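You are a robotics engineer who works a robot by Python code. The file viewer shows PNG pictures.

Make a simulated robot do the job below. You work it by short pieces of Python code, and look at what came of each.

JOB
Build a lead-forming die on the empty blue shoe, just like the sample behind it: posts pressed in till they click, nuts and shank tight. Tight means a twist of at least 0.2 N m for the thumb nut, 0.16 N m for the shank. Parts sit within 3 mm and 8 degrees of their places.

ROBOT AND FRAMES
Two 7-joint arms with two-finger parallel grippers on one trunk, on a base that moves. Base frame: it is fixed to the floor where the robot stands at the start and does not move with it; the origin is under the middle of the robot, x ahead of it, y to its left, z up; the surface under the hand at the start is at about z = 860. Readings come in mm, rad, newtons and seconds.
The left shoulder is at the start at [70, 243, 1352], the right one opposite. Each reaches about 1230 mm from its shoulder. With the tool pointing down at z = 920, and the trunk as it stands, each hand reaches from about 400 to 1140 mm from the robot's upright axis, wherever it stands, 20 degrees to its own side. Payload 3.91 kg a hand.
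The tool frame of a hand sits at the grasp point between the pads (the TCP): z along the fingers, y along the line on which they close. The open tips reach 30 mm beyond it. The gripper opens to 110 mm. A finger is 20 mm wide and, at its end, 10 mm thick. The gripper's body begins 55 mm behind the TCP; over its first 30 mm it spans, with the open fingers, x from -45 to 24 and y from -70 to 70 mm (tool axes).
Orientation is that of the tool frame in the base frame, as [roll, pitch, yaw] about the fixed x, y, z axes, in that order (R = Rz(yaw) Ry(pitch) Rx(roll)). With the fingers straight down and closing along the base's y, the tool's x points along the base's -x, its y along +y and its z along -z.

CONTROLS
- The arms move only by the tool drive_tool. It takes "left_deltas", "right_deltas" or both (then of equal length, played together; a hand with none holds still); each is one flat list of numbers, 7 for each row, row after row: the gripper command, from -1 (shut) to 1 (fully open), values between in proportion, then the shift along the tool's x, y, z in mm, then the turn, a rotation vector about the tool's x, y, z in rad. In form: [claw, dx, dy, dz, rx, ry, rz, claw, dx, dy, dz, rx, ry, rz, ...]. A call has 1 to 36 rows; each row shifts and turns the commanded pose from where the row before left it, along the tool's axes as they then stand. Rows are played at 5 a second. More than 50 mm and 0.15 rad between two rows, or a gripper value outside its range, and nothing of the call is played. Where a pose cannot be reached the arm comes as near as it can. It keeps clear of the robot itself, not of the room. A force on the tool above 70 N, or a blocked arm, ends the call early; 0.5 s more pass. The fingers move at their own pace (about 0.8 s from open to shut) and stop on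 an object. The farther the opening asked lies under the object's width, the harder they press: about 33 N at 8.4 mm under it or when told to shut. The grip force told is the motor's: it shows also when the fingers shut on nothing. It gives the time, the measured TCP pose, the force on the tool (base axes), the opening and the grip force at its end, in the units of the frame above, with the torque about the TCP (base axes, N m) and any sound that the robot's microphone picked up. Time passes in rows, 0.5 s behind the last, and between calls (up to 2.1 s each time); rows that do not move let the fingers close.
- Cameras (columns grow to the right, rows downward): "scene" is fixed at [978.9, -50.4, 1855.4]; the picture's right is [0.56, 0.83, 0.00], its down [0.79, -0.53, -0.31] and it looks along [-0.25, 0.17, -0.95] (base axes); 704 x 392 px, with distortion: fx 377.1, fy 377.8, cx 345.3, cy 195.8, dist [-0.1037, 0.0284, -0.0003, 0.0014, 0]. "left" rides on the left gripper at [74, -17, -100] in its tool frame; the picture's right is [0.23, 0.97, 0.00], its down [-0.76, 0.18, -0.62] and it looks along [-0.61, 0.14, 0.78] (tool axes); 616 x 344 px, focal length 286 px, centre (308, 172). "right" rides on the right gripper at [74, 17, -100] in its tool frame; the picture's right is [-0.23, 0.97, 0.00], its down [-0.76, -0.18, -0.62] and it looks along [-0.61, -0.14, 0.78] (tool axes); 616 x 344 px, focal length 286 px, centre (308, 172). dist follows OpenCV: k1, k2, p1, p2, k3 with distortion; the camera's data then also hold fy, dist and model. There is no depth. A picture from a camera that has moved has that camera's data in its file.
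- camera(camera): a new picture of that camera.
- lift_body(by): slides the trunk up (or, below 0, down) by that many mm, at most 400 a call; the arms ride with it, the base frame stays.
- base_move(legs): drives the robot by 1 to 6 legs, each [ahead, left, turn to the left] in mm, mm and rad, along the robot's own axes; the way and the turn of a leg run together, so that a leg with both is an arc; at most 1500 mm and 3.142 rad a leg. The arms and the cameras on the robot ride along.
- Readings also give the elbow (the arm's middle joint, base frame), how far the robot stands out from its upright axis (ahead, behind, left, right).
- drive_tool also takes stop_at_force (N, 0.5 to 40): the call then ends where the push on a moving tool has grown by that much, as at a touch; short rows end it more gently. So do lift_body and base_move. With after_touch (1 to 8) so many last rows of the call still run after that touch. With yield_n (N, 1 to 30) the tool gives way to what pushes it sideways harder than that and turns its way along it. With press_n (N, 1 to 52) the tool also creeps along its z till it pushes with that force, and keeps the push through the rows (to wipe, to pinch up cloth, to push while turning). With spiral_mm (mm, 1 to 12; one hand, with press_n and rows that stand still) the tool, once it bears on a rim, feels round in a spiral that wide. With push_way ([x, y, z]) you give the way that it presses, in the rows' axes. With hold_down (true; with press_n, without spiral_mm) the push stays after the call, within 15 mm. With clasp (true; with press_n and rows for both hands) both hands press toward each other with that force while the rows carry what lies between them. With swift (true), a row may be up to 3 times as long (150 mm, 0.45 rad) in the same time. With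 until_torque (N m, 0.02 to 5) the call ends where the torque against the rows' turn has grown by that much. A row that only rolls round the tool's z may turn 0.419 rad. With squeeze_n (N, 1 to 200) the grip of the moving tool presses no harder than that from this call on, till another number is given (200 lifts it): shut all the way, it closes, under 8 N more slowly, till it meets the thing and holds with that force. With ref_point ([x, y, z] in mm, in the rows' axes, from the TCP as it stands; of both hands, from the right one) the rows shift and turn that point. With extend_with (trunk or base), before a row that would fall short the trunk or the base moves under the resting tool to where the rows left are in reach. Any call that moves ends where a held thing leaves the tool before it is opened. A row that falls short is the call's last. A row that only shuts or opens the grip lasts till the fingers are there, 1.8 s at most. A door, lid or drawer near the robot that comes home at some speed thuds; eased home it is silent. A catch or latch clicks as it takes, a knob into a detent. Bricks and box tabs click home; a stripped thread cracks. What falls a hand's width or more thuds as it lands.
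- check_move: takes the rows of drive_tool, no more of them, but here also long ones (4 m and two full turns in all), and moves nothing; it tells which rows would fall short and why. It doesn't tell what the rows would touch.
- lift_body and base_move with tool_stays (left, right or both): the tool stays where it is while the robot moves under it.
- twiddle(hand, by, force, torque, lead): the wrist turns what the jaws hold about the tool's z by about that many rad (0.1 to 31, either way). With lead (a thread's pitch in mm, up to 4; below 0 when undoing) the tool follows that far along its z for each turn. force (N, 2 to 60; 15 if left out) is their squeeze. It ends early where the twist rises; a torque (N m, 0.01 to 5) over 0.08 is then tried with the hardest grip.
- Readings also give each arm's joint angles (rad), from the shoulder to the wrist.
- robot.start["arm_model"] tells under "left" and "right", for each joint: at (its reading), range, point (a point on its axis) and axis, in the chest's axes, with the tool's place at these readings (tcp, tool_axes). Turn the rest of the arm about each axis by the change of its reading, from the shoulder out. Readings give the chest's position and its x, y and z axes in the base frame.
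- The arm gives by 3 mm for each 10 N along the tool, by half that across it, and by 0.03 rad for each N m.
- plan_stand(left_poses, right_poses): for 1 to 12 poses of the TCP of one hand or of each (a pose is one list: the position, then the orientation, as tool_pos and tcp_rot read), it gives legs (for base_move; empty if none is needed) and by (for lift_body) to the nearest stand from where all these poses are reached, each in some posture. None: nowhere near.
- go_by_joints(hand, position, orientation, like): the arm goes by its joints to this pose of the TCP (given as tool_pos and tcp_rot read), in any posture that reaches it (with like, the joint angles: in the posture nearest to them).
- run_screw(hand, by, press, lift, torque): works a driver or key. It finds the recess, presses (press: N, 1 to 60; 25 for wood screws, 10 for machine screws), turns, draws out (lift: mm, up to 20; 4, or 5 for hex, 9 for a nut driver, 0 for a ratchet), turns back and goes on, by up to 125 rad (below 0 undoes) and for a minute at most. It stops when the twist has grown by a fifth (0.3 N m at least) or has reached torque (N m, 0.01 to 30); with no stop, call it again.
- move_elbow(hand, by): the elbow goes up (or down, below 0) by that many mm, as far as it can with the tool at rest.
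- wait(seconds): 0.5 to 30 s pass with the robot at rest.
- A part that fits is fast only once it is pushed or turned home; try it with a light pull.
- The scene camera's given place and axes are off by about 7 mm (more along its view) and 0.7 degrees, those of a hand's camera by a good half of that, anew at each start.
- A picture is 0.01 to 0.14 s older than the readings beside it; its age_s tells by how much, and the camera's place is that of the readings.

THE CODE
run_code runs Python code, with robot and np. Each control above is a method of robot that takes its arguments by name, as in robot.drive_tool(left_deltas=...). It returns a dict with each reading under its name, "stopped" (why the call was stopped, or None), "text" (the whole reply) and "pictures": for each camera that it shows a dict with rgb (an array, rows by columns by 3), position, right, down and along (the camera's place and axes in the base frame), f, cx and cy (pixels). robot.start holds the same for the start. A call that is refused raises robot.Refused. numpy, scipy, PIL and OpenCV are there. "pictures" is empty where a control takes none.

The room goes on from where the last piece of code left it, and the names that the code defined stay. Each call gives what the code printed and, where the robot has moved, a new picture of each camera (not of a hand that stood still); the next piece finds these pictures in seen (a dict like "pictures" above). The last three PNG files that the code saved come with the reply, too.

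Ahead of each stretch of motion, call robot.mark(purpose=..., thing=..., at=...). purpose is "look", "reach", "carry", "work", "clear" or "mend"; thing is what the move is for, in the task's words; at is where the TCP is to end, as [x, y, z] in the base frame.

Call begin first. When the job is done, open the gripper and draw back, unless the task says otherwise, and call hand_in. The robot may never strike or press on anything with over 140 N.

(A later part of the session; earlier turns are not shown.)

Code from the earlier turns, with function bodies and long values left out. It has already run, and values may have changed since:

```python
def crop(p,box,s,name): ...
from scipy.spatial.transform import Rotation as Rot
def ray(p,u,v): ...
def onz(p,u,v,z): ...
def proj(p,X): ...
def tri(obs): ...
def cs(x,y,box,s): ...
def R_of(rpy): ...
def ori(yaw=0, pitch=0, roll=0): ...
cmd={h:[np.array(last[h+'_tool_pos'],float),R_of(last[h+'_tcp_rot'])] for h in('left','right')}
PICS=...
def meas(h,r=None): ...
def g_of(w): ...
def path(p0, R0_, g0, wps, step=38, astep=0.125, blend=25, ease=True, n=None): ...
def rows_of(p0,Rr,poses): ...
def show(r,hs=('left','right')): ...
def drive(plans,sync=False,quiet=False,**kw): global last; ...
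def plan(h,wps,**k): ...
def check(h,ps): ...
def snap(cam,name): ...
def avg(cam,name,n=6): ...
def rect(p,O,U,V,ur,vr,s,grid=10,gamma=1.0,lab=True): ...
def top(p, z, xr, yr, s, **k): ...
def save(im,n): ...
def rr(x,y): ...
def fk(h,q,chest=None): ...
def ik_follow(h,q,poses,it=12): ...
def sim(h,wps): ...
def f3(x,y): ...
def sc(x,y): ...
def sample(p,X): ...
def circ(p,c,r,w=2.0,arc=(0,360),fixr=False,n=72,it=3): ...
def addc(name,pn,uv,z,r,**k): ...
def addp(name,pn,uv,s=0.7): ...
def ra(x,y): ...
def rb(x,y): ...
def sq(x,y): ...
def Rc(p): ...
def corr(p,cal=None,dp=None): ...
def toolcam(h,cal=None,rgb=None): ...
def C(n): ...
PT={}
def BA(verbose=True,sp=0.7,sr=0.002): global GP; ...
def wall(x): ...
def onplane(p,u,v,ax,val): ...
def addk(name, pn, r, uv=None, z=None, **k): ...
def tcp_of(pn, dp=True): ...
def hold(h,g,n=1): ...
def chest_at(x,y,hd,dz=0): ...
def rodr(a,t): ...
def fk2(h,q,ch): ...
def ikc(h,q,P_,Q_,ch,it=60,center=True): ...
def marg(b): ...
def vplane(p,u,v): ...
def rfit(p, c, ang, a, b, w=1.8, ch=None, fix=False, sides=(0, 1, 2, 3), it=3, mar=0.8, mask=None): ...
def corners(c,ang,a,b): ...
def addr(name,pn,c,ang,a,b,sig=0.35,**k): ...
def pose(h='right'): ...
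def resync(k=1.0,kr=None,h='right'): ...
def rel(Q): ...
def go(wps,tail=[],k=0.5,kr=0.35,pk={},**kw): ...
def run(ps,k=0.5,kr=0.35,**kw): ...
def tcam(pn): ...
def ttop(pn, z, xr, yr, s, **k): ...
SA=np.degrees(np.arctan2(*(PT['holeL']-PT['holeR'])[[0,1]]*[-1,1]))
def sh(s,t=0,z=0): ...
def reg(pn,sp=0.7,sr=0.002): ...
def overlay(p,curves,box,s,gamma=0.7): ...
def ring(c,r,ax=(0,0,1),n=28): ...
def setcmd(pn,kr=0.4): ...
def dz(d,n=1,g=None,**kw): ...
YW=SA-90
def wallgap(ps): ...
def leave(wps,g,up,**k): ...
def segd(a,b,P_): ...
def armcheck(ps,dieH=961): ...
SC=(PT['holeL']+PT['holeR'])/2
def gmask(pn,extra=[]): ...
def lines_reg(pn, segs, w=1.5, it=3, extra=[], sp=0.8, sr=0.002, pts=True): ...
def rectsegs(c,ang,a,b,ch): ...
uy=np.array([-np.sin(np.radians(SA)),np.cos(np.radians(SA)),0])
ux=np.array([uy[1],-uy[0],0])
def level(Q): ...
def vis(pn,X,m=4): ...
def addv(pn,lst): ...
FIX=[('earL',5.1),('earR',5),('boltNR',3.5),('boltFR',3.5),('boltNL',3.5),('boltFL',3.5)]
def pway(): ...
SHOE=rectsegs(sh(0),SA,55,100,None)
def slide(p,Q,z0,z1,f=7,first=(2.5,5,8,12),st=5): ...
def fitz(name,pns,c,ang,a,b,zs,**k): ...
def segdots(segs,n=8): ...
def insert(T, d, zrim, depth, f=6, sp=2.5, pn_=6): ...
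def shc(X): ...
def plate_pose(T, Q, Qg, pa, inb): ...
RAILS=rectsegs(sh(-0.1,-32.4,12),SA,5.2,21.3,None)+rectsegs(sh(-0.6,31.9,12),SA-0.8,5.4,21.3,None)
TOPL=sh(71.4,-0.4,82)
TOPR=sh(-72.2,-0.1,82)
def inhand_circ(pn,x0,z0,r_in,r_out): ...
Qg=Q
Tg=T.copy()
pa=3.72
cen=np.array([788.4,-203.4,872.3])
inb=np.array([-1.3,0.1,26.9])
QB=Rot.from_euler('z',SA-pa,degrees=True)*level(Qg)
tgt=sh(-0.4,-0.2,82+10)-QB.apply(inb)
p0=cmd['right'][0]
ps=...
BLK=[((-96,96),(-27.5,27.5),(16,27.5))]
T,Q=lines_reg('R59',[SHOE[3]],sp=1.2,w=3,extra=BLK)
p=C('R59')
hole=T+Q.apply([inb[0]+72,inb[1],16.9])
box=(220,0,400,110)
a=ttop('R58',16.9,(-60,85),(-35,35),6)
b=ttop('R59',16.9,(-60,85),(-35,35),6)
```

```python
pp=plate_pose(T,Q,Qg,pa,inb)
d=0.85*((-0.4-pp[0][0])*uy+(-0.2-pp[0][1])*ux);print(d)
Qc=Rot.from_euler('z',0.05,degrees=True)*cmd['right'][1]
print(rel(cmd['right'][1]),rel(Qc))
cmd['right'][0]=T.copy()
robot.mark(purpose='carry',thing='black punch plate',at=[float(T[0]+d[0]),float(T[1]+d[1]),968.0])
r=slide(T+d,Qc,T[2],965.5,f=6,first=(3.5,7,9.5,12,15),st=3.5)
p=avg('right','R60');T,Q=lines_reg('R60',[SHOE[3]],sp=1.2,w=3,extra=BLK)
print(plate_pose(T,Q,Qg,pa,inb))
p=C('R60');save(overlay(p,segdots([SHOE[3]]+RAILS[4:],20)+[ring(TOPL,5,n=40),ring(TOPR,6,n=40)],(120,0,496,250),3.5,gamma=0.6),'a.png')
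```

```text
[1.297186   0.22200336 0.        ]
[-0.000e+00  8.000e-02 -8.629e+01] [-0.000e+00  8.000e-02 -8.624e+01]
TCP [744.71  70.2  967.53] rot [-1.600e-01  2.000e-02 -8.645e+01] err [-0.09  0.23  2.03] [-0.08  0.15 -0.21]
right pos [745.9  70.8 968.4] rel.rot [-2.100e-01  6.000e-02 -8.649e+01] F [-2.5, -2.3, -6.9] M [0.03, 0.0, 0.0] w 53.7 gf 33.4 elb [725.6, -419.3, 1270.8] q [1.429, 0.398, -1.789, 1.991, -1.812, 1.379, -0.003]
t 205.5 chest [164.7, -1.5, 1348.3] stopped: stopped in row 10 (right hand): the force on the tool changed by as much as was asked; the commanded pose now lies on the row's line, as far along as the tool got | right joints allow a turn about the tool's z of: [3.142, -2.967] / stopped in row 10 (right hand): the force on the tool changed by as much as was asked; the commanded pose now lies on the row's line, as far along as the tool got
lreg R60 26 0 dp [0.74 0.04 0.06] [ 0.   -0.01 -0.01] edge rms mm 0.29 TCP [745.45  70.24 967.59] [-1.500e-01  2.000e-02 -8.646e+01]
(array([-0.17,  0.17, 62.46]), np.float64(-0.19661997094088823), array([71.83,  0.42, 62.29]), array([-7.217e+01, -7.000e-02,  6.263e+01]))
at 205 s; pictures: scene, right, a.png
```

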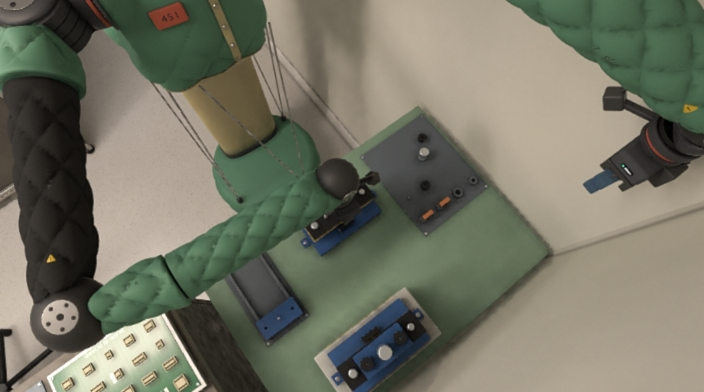

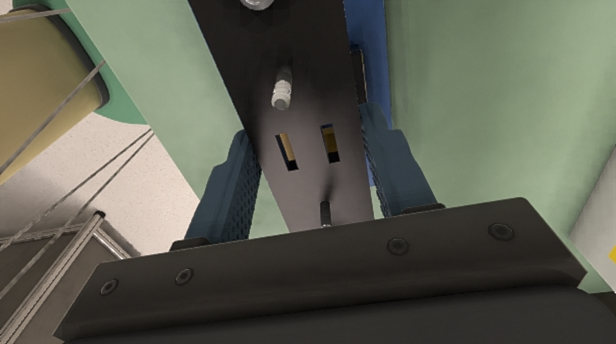

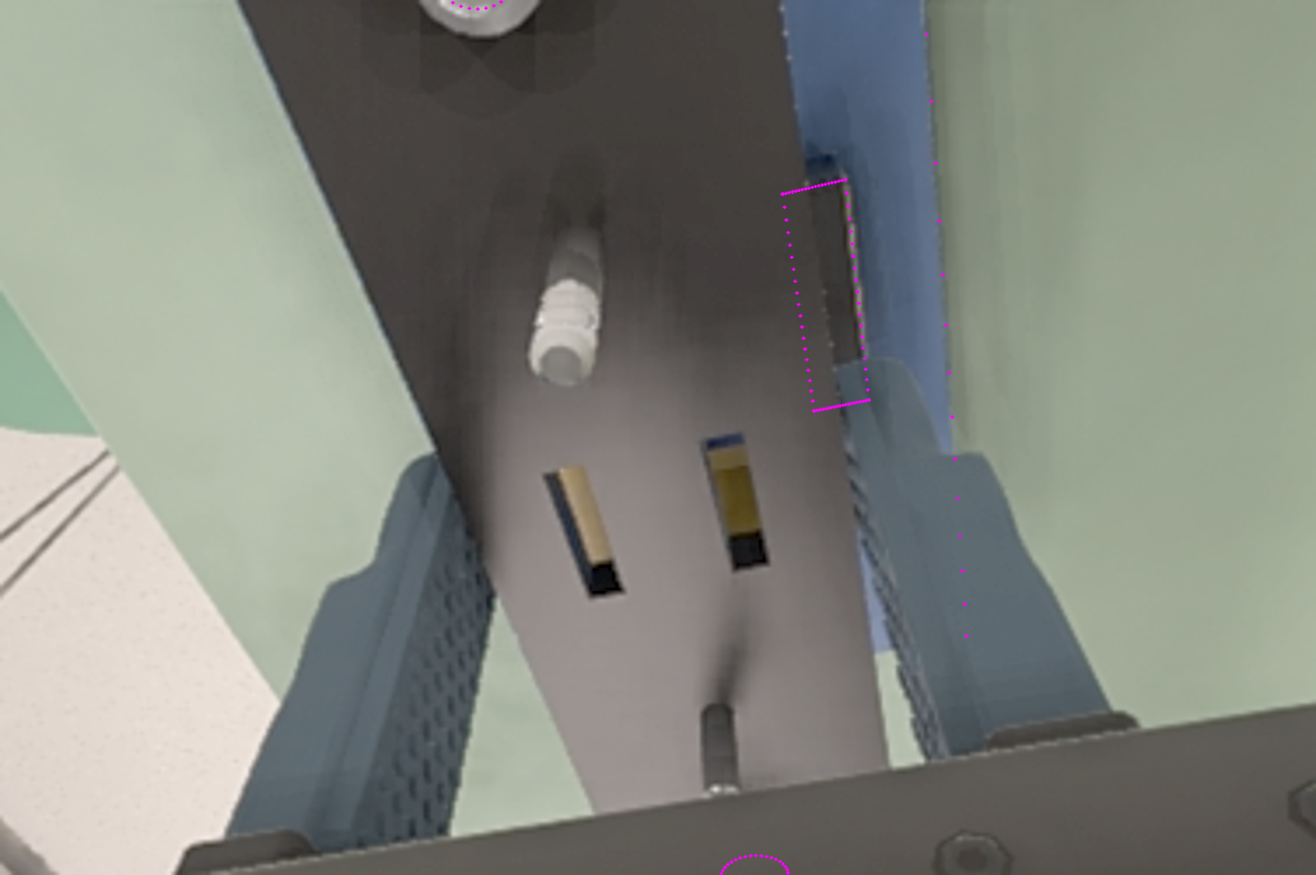

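```python
robot.mark(purpose='carry',thing='black punch plate',at=[745.4,70.2,965.5])
r=dz(-2.2,2)
BL1=np.array([872.6,262.8,906.0]);BL2=np.array([868.8,320.8,906.0])
QY=ori(YW)
pre=BL1+[0,0,22+30]
o,ps=leave([(np.array([790,150,1030.]),QY,g_of(45)),(pre+[-8,-10,35],QY,g_of(28)),(pre,QY,g_of(28))],g_of(68),62,step=38,blend=28)
check('right',o+ps);armcheck(ps)
for p,q,g in ps: print(p.round(0),round(g,2),end=' ')
```

```text
TCP [746.1   71.22 967.64] rot [-7.000e-02  1.400e-01 -8.642e+01] err [1.39 1.02 2.31] [ 0.13 -0.09  0.03]
right pos [745.9  70.8 968.3] rel.rot [-9.000e-02  6.000e-02 -8.649e+01] F [-1.9, -2.3, 1.0] M [-0.01, 0.0, 0.0] w 53.7 gf 32.9 elb [725.6, -419.3, 1270.8] q [1.429, 0.398, -1.789, 1.991, -1.815, 1.377, -0.003]
t 206.1 chest [163.3, -0.7, 1348.5] stopped: None | right joints allow a turn about the tool's z of: [3.142, -2.967]
11 rows: every row is in reach
axis gap to cabinet/die [254. 217.] end elbow [ 752. -214. 1253.] q [ 1.4   0.01 -1.74  1.38 -1.71  1.37 -0.24]
[745.  70. 986.] 0.24 [ 747.   75. 1018.] 0.24 [ 761.   99. 1028.] 0.08 [ 780.  132. 1029.] -0.09 [ 799.  163. 1025.] -0.22 [ 820.  192. 1015.] -0.31 [ 841.  221. 1005.] -0.39 [861. 248. 992.] -0.48 [870. 259. 970.] -0.49 [873. 263. 958.] -0.49
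at 206 s; pictures: scene
```

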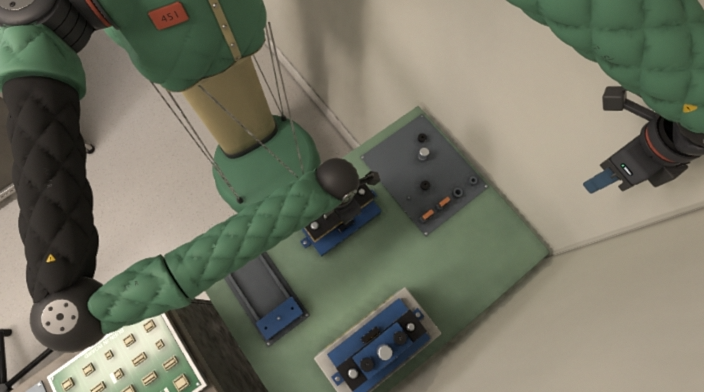

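```python
robot.mark(purpose='clear',thing='black punch plate',at=[float(v) for v in ps[1][0]])
run(o,k=0,kr=0)
robot.mark(purpose='reach',thing='first orange blade',at=[float(v) for v in pre])
r=run(ps,k=0.5)
p=avg('right','R61');addv('R61',FIX);T,Q=reg('R61',sp=1)
p=C('R61')
def boxtop(c,a,b,ang=SA):
    u=np.array([np.cos(np.radians(ang)),np.sin(np.radians(ang)),0]);v=np.array([-u[1],u[0],0]);P=[c+sa*a*u+sb*b*v for sa,sb in((1,1),(1,-1),(-1,-1),(-1,1))]
    return [np.linspace(P[i],P[(i+1)%4],12) for i in range(4)]
save(overlay(p,boxtop(BL1,5,15)+boxtop(BL2,5,15)+[ring(PT[k],3.5) for k in('boltFR','boltFL','boltNR')],(0,0,616,344),2.2),'a.png')
save(top(p,906,(845,895),(235,300),12),'b.png')
```

```text
TCP [746.36  71.84 967.41] rot [ -0.16   0.1  -86.4 ] err [1.65 1.64 2.09] [0.09 0.   0.04]
right pos [746.6  70.7 967.4] rel.rot [-2.100e-01  6.000e-02 -8.649e+01] F [0.0, 0.2, -0.8] M [0.01, 0.03, 0.01] w 67.8 gf 0.1 elb [727.8, -418.7, 1268.2] q [1.428, 0.4, -1.789, 1.99, -1.813, 1.377, -0.005]
t 207.9 chest [163.7, -0.3, 1348.4] stopped: None | right joints allow a turn about the tool's z of: [3.142, -2.967]
TCP [872.96 261.11 957.09] rot [  0.12  -0.18 -86.04] err [ 0.36 -1.69 -0.91] [-0.17 -0.13  0.18]
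right pos [874.6 262.7 957.4] rel.rot [  0.15   0.   -86.03] F [-0.2, 0.5, 1.3] M [0.01, -0.02, 0.01] w 28.3 gf 0.2 elb [753.4, -217.1, 1254.2] q [1.412, 0.023, -1.737, 1.422, -1.717, 1.381, -0.211]
t 211.0 chest [164.7, 1.7, 1345.4] stopped: None | right joints allow a turn about the tool's z of: [3.316, -2.618]
reg R61 2 dp [0.61 1.96 0.52] [ 0.02  0.02 -0.08] rms 0.21 TCP [873.57 263.06 957.61] [  0.1   -0.16 -86.12]
at 211 s; pictures: scene, right, a.png, b.png
```

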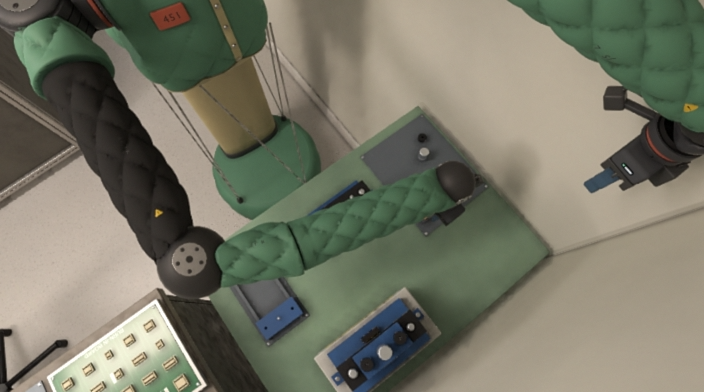

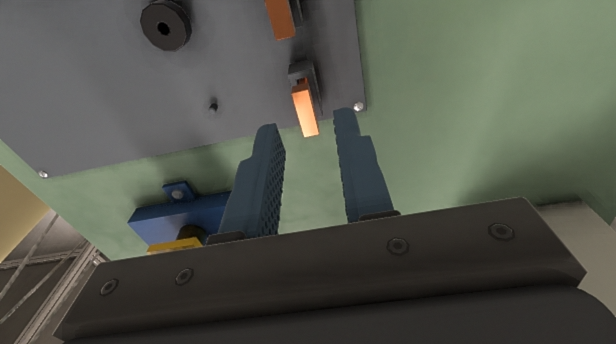

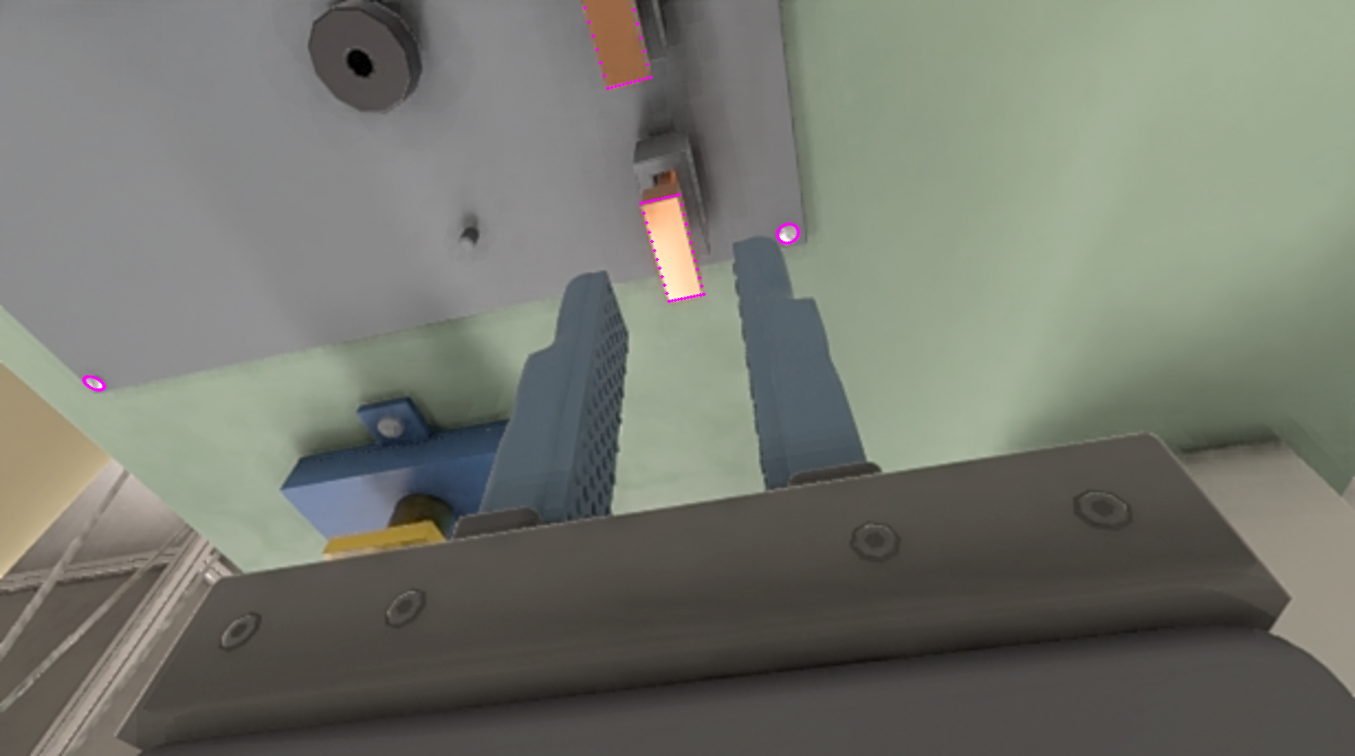

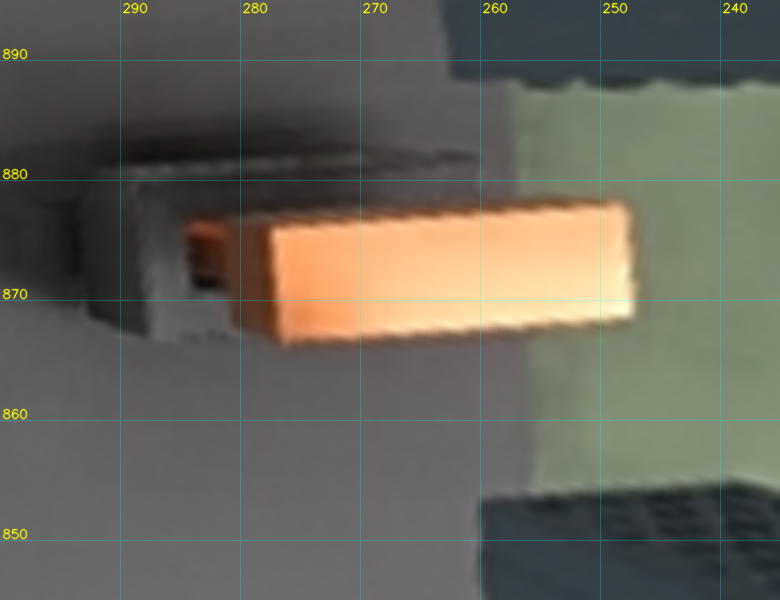

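```python
c,ang,a,b,e=rfit(p,BL1,SA,5,15,w=1.5);print(c.round(2),round(ang,2),round(a,2),round(b,2),round(e,2))
cmd['right'][0]=0.3*cmd['right'][0]+0.7*T
tg=c+[0,0,21.8]
robot.mark(purpose='reach',thing='first orange blade',at=[float(v) for v in tg])
r=go([(tg,QY,g_of(24))],tail=[-1],pk=dict(step=20),k=0.5)
p=avg('right','R62');addv('R62',FIX);T,Q=reg('R62',sp=1)
p=C('R62');crop(p,(220,60,420,220),6,'a.png')
save(ttop('R62',T[2]-906,(-25,30),(-20,20),14),'b.png')
```

```text
[872.26 262.32 906.  ] 3.83 4.75 14.84 0.11
TCP [873.32 263.66 927.57] rot [-6.000e-02  3.000e-02 -8.604e+01] err [ 1.05  1.34 -0.23] [0.03 0.06 0.18]
right pos [872.1 264.3 927.2] rel.rot [ 3.000e-02  1.100e-01 -8.603e+01] F [0.4, -0.4, 0.4] M [0.0, -0.01, 0.01] w 9.3 gf 32.8 elb [750.7, -213.3, 1238.3] q [1.382, 0.016, -1.756, 1.401, -1.74, 1.353, -0.216]
t 212.6 chest [164.7, 1.9, 1345.4] stopped: None | right joints allow a turn about the tool's z of: [3.316, -2.618]
reg R62 3 dp [-1.6  -0.13 -0.2 ] [ 0.01  0.01 -0.08] rms 0.28 TCP [871.72 263.52 927.37] [-7.000e-02  4.000e-02 -8.612e+01]
at 213 s; pictures: scene, right, a.png, b.png
```

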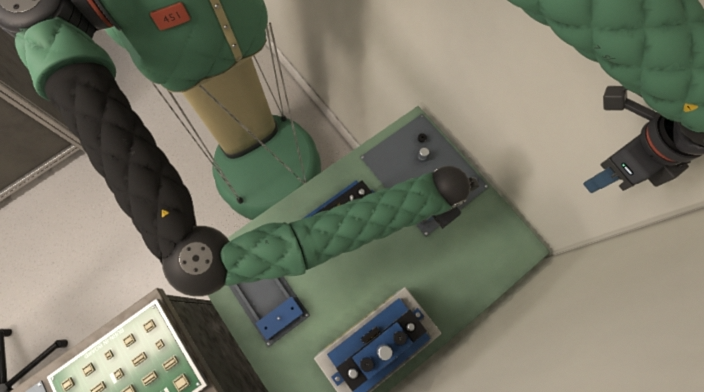

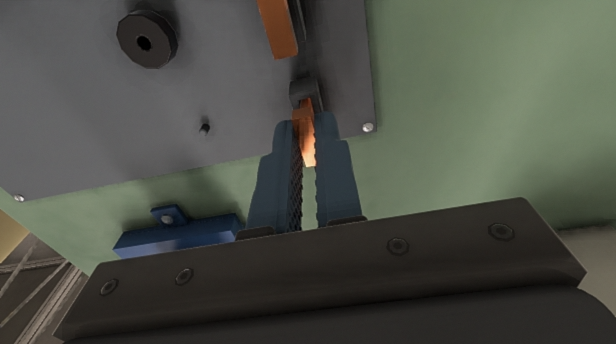

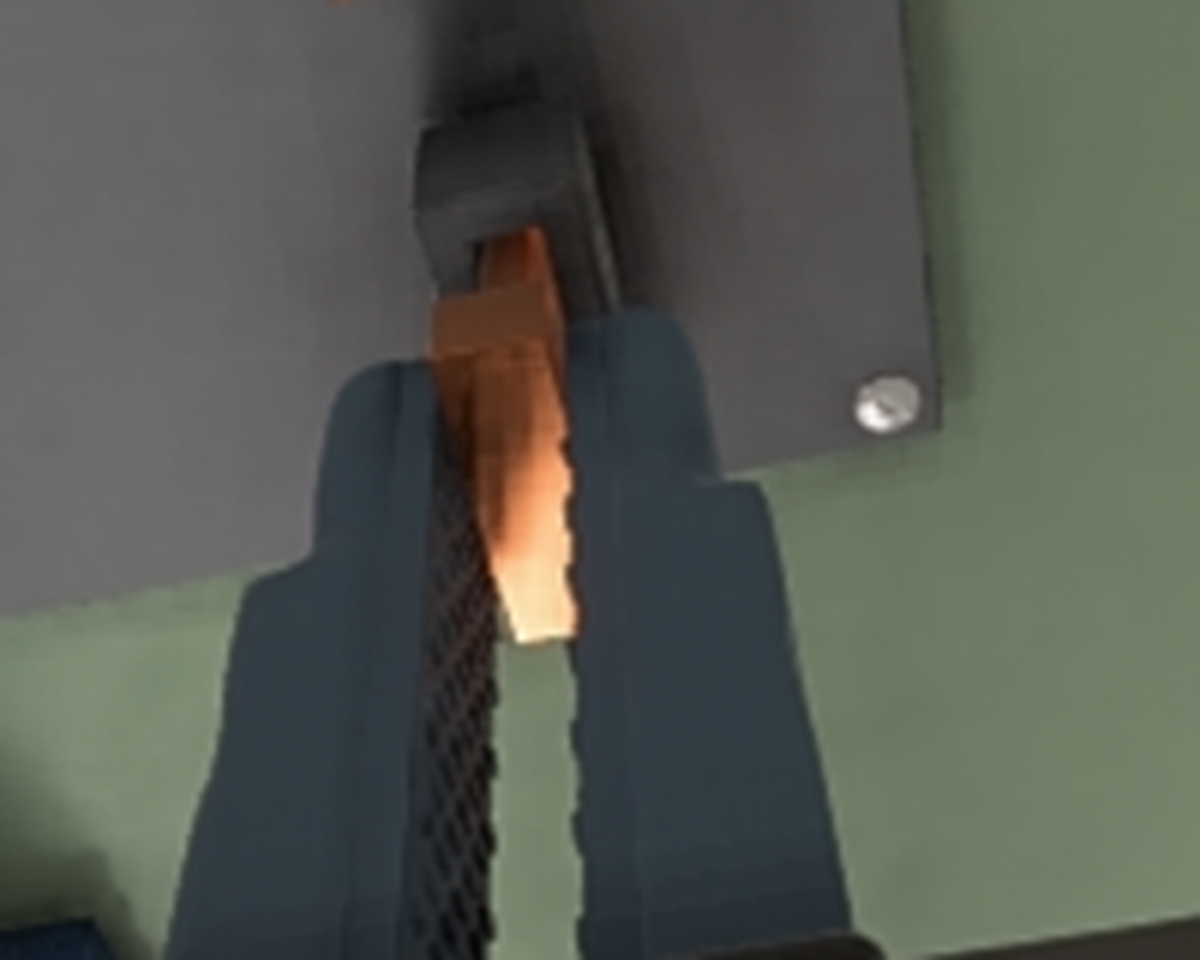

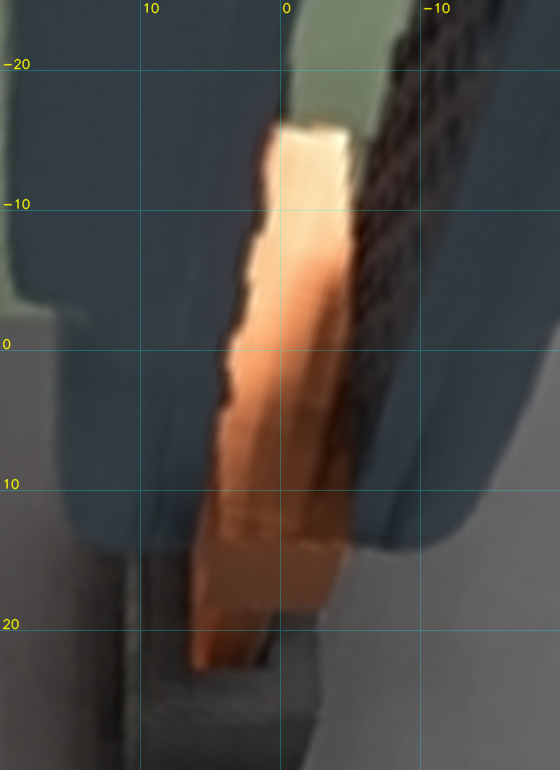

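```python
inbl=np.array([-1.2,-0.1,65.3]);Qg=Q
tgt=sh(-0.3,11,73+9)-QY.apply(inbl);print(tgt)
p0=cmd['right'][0]
ps=plan('right',[(p0+[0,0,45],None),(p0+[-18,-30,106],QY),(tgt+[14,22,13],QY),(tgt,QY)],step=36,blend=22)
for p,q,g in ps: print(p.round(0),end=' ')
robot.mark(purpose='carry',thing='first orange blade',at=[float(v) for v in tgt])
r=run(ps,k=0.5)
p=avg('right','R63');T,Q=tcp_of('R63');p=C('R63')
crop(p,(0,0,616,344),2.2,'a.png');crop(p,(230,20,400,190),7,'b.png')
```

```text
[ 756.39022908   70.74197543 1025.53331937]
[873. 263. 947.] [870. 258. 981.] [ 861.  243. 1012.] [ 849.  223. 1033.] [ 831.  193. 1035.] [ 812.  162. 1036.] [ 794.  132. 1037.] [ 776.  101. 1038.] [ 762.   80. 1031.] [ 756.   71. 1026.] TCP [ 755.45   70.25 1024.96] rot [ 1.100e-01  8.000e-02 -8.601e+01] err [-0.94 -0.49 -0.57] [ 0.09 -0.11  0.21]
right pos [ 754.8   70.7 1025.1] rel.rot [ 3.000e-02  1.100e-01 -8.603e+01] F [0.0, -0.1, -0.7] M [-0.03, 0.0, 0.02] w 9.2 gf 33.0 elb [726.3, -425.6, 1300.3] q [1.482, 0.41, -1.733, 2.009, -1.74, 1.428, -0.023]
t 215.8 chest [164.4, -0.9, 1350.1] stopped: None | right joints allow a turn about the tool's z of: [3.142, -2.967]
at 216 s; pictures: scene, right, a.png, b.png
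```

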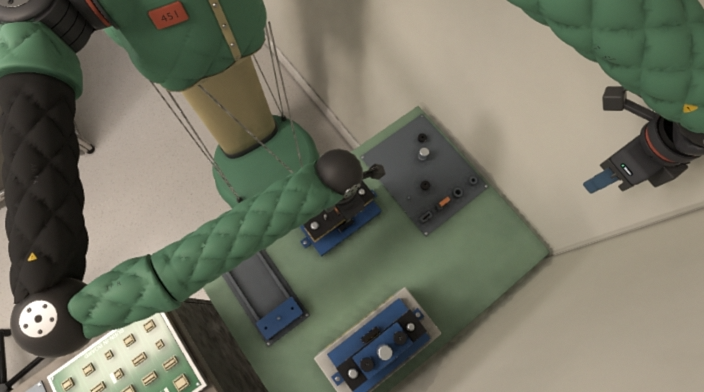

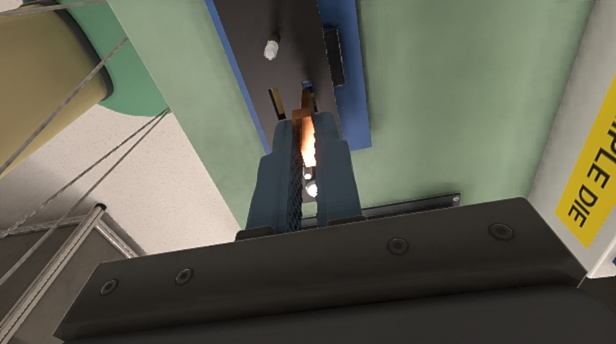

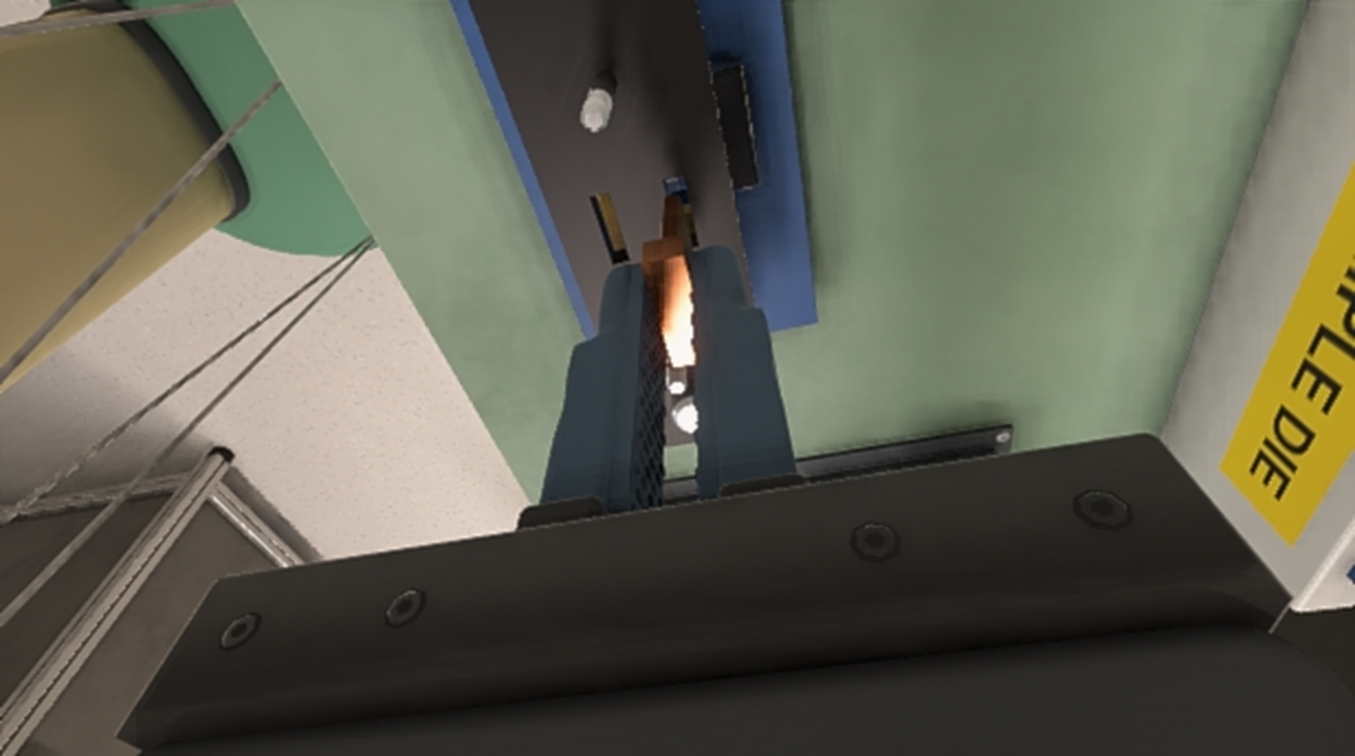

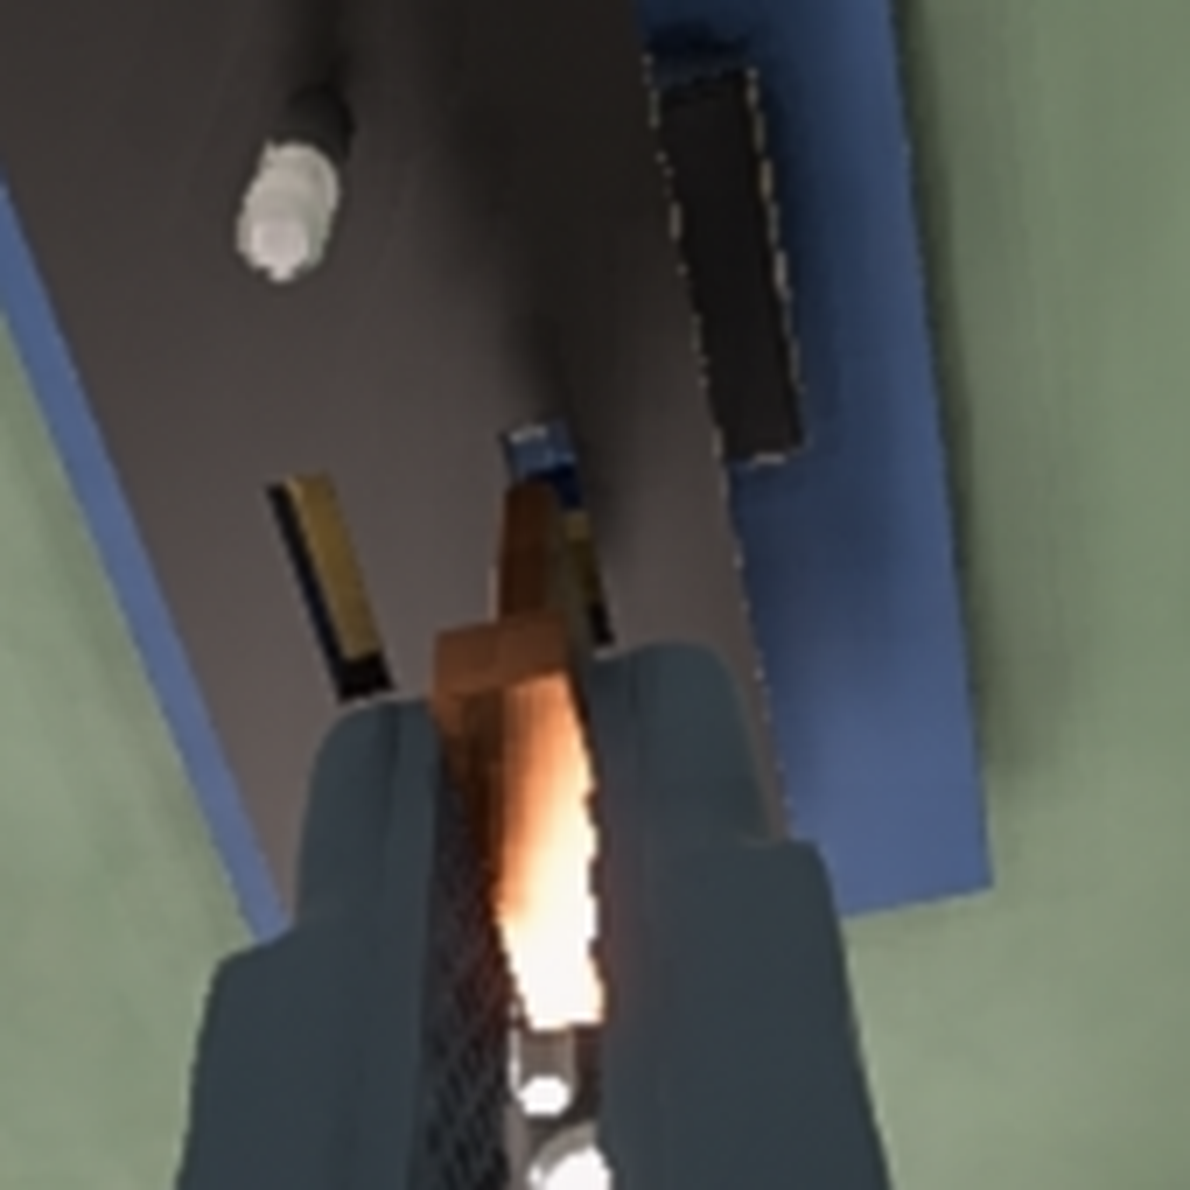

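```python
box=(230,20,400,190)
addp('shoeFR','R63',cs(993,884,box,7),0.4)
T,Q=lines_reg('R63',[SHOE[1],SHOE[3]],sp=1.2,w=2.5,extra=[((-17,15),(-6,6),(20,66))])
p=C('R63');ZP=SC[2]+73
for nm,uv in dict(a=(265,487),b=(329,472),c=(341,700),d=(393,688),e=(499,431),f=(562,417),g=(614,641)).items():
    print(nm,shc(onz(p,*cs(*uv,box,7),ZP)))
tc=tcam('R63')
for nm,uv,z in [('tipL',(508,484),65.3),('tipR',(546,478),65.3),('hbL',(437,633),31.4),('hbR',(560,612),31.4),('htL',(432,697),21.4),('htR',(567,668),21.4)]:
    print(nm,onz(tc,*cs(*uv,box,7),z).round(2))
def slotdots(t,z=73,a=2.6,b=11.3): return boxtop(sh(0,t,z),a,b)
bl=[np.linspace([inbl[0]+11,y,31.4],[inbl[0]+11,y,65.3],14) for y in(-2,2)]+[np.linspace([inbl[0]+11,2,65.3],[inbl[0]-11,2,65.3],12)]
save(overlay(p,slotdots(11)+slotdots(-11)+[T+Q.apply(b) for b in bl],(260,70,330,130),16,gamma=0.55),'a.png')
save(overlay(p,[],(260,70,330,130),16,gamma=0.55),'b.png')
print('blade tip centre',shc(T+Q.apply(inbl)))
```

```text
lreg R63 92 1 dp [-0.02 -0.79  0.81] [-0.02 -0.   -0.02] edge rms mm 0.21 TCP [ 755.43   69.46 1025.77] [ 1.100e-01  7.000e-02 -8.603e+01]
a [ 10.72 -13.6   73.  ]
b [10.73 -7.5  73.  ]
c [-11.72 -13.2   73.  ]
d [-11.64  -7.88  73.  ]
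e [10.87  8.46 73.  ]
f [10.82 14.25 73.  ]
g [-11.7   14.19  73.  ]
tipL [ 9.83 -1.06 65.3 ]
tipR [ 9.59  2.26 65.3 ]
hbL [13.75 -4.9  31.4 ]
hbR [13.29  4.14 31.4 ]
htL [13.96 -4.77 21.4 ]
htR [13.95  4.71 21.4 ]
blade tip centre [-1.44 10.09 82.23]
at 216 s; pictures: a.png, b.png
```

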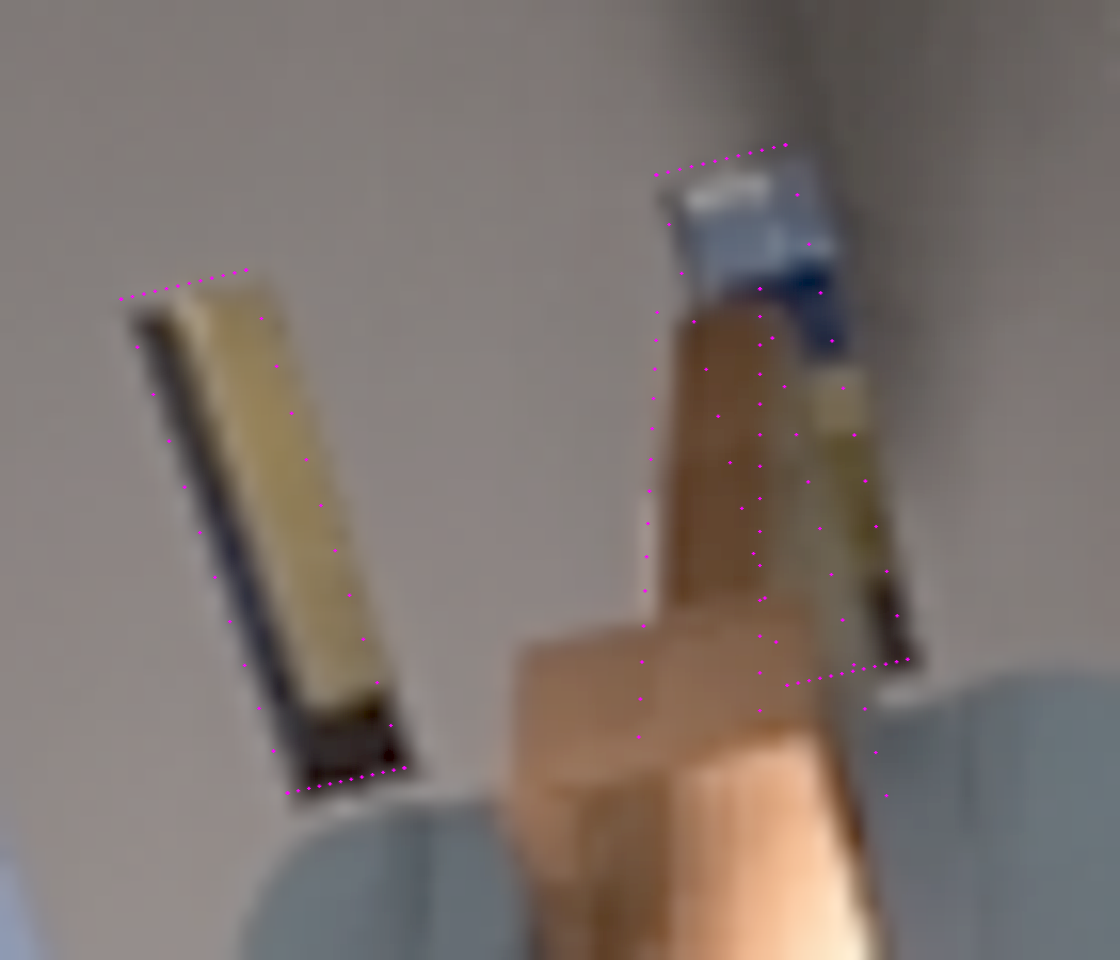

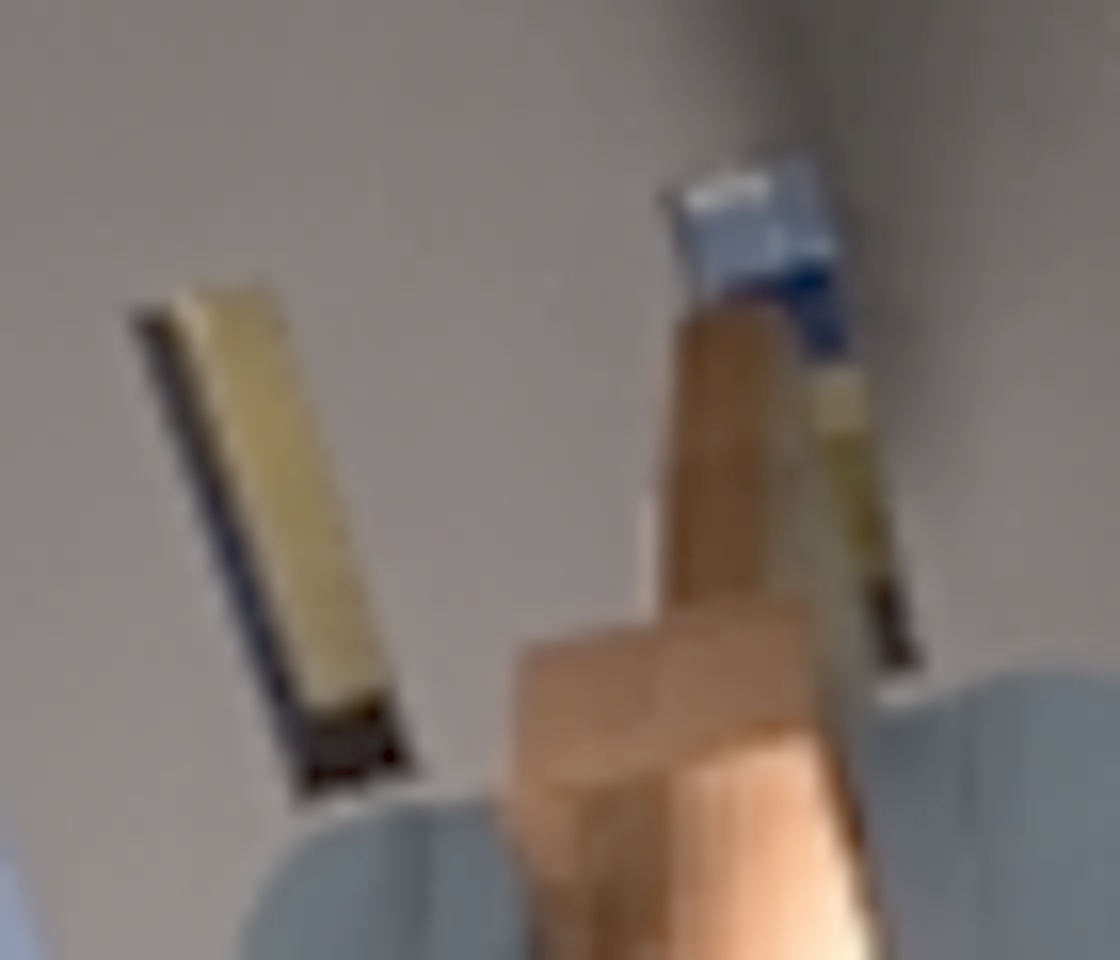

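```python
inbl=np.array([-1.1,0.5,65.3]);cur=shc(T+Q.apply(inbl))
d=0.85*((-0.45-cur[0])*uy+(11.35-cur[1])*ux);print(cur,d)
cmd['right'][0]=T.copy();Qc=Rot.from_euler('z',-0.1,degrees=True)*cmd['right'][1]
robot.mark(purpose='carry',thing='first orange blade',at=[float(T[0]+d[0]),float(T[1]+d[1]),982.6])
r=slide(T+d,Qc,T[2],980.5,f=4,first=(3.5,6.5,9,11.5,15),st=5)
p=avg('right','R64');T,Q=lines_reg('R64',[SHOE[1],SHOE[3]],sp=1.2,w=2.5,extra=[((-17,15),(-6,6),(20,66))])
print(shc(T+Q.apply(inbl)));crop(C('R64'),(200,0,420,190),6,'a.png')
```

```text
[-1.34 10.69 82.24] [0.50990525 0.79183956 0.        ]
TCP [756.    70.06 981.01] rot [ 6.000e-02 -2.000e-02 -8.599e+01] err [ 0.07 -0.19  0.51] [-0.05 -0.02  0.26]
right pos [755.7  70.7 980.8] rel.rot [  0.15   0.11 -86.03] F [1.1, -2.3, -0.8] M [-0.04, -0.03, -0.02] w 9.2 gf 32.4 elb [726.3, -419.7, 1274.3] q [1.435, 0.401, -1.766, 1.981, -1.801, 1.396, -0.026]
t 218.8 chest [164.5, -1.1, 1350.2] stopped: stopped in row 12 (right hand): the force on the tool changed by as much as was asked; the commanded pose now lies on the row's line, as far along as the tool got | right joints allow a turn about the tool's z of: [3.142, -2.967] / stopped in row 12 (right hand): the force on the tool changed by as much as was asked; the commanded pose now lies on the row's line, as far along as the tool got
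lreg R64 93 0 dp [ 0.49  0.03 -2.21] [-0.04 -0.01 -0.04] edge rms mm 0.2 TCP [756.49  70.08 978.8 ] [ 7.000e-02 -6.000e-02 -8.603e+01]
[-0.93 11.74 35.27]
at 219 s; pictures: scene, right, a.png
```

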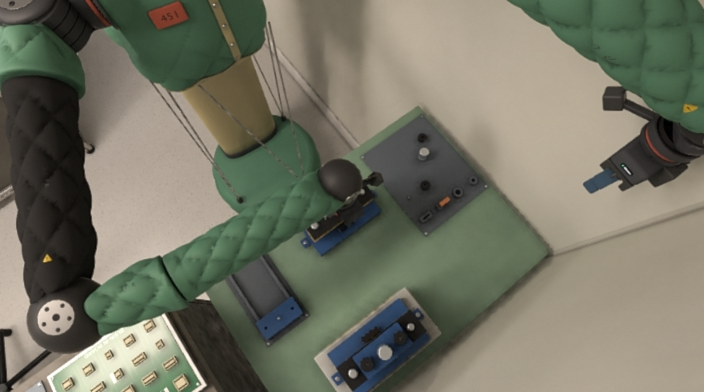

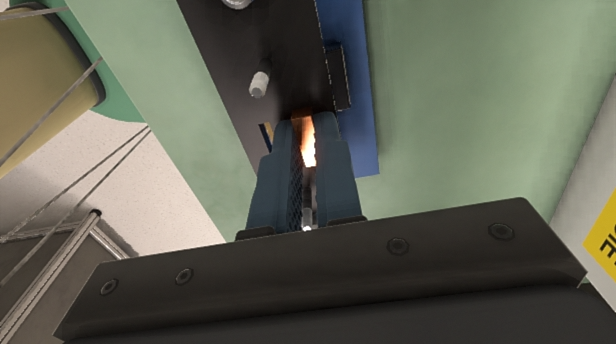

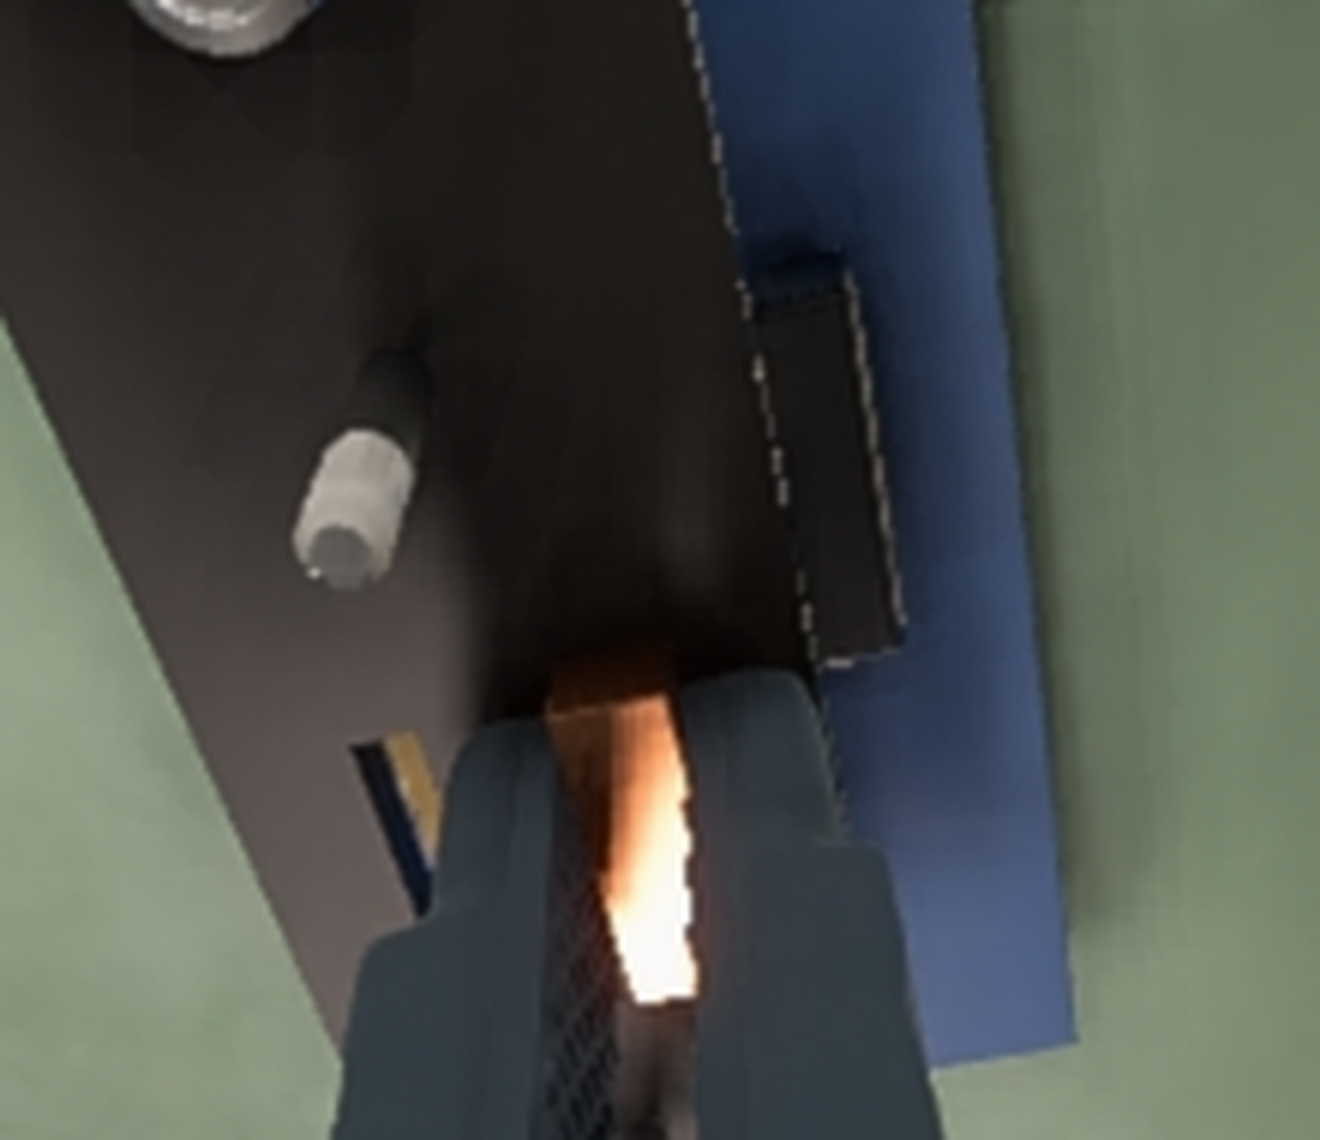

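```python
QE=ori(SA)
pre=BL2+[-1.5,-0.4,22+30]
o,ps=leave([(np.array([805,175,1030.]),ori(-42),g_of(36)),(pre+[-8,-18,32],ori(SA-6),g_of(46)),(pre,QE,g_of(46))],g_of(20),42,step=38,blend=22,astep=0.13)
check('right',o+ps);armcheck(ps);print('wall',wallgap(ps))
for p,q,g in ps: print(p.round(0),rel(q)[2],end=' | ')
```

```text
16 rows: every row is in reach
axis gap to cabinet/die [260. 230.] end elbow [ 747. -152. 1262.] q [ 1.42 -0.1  -1.77  1.28 -1.66  1.35 -1.81]
wall 116.9603628563122
[ 756.   70. 1001.] -85.99 | [ 760.   79. 1022.] -82.93 | [ 768.   95. 1025.] -75.66 | [ 776.  112. 1026.] -68.38 | [ 784.  129. 1027.] -61.1 | [ 792.  147. 1028.] -53.82 | [ 800.  164. 1029.] -46.54 | [ 809.  184. 1027.] -39.26 | [ 819.  207. 1020.] -31.98 | [ 829.  230. 1013.] -24.7 | [ 839.  254. 1005.] -17.42 | [848. 277. 998.] -10.14 | [858. 299. 989.] -2.86 | [865. 314. 969.] 1.7 | [867. 320. 958.] 3.78 |
at 219 s; pictures: scene
```

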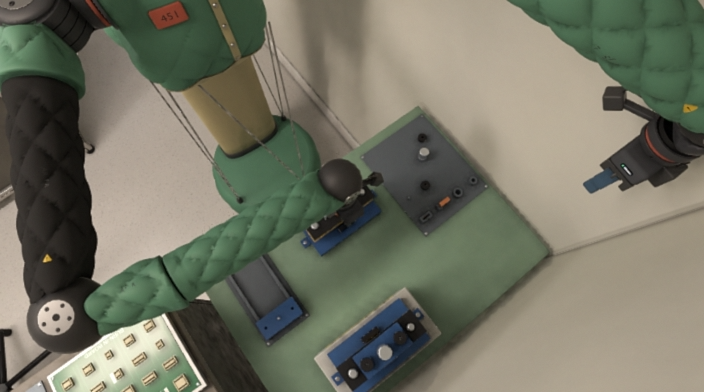

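```python
robot.mark(purpose='clear',thing='first orange blade',at=[float(v) for v in ps[1][0]])
run(o,k=0,kr=0)
robot.mark(purpose='reach',thing='second orange blade',at=[float(v) for v in pre])
r=run(ps,k=0.5)
p=avg('right','R65');addv('R65',FIX);T,Q=reg('R65',sp=1)
p=C('R65')
save(overlay(p,boxtop(BL2,5,15)+[ring(PT[k],3.5) for k in('boltFR','boltFL','boltNR')]+[ring(PT['nut2'],13)],(0,0,616,344),2.2),'a.png')
c,ang,a,b,e=rfit(p,BL2,SA,4.8,15,w=1.8);print(c.round(2),round(ang,2),round(a,2),round(b,2),round(e,2))
save(top(p,906,(835,895),(290,350),12),'b.png')
```

```text
TCP [754.42  71.31 982.51] rot [-2.000e-02 -1.600e-01 -8.596e+01] err [-1.59  1.25  1.49] [-0.14  0.07  0.03]
right pos [755.1  71.9 981.9] rel.rot [  0.15   0.11 -86.03] F [0.3, -1.1, 0.7] M [0.04, 0.02, 0.01] w 19.8 gf 0.0 elb [728.3, -421.4, 1272.7] q [1.435, 0.4, -1.766, 1.981, -1.799, 1.396, -0.026]
t 219.3 chest [164.1, -0.9, 1350.2] stopped: None | right joints allow a turn about the tool's z of: [3.142, -2.967]
TCP [868.02 322.99 959.41] rot [ 0.11 -0.26  3.84] err [0.72 2.59 1.41] [ 0.13 -0.26  0.06]
right pos [867.7 323.  961.1] rel.rot [ 0.09 -0.29  3.82] F [-0.2, 0.0, -0.5] M [0.02, -0.03, 0.01] w 45.7 gf 0.0 elb [751.3, -159.6, 1265.6] q [1.428, -0.089, -1.765, 1.316, -1.681, 1.356, -1.777]
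t 223.7 chest [165.8, 2.4, 1350.0] stopped: None | right joints allow a turn about the tool's z of: [4.887, -1.047]
reg R65 2 dp [-0.14 -0.5   1.08] [ 0.01 -0.   -0.04] rms 0.05 TCP [867.89 322.49 960.49] [ 0.12 -0.27  3.8 ]
[868.65 320.86 906.  ] 3.76 5.02 15.23 0.12
at 224 s; pictures: scene, right, a.png, b.png
```

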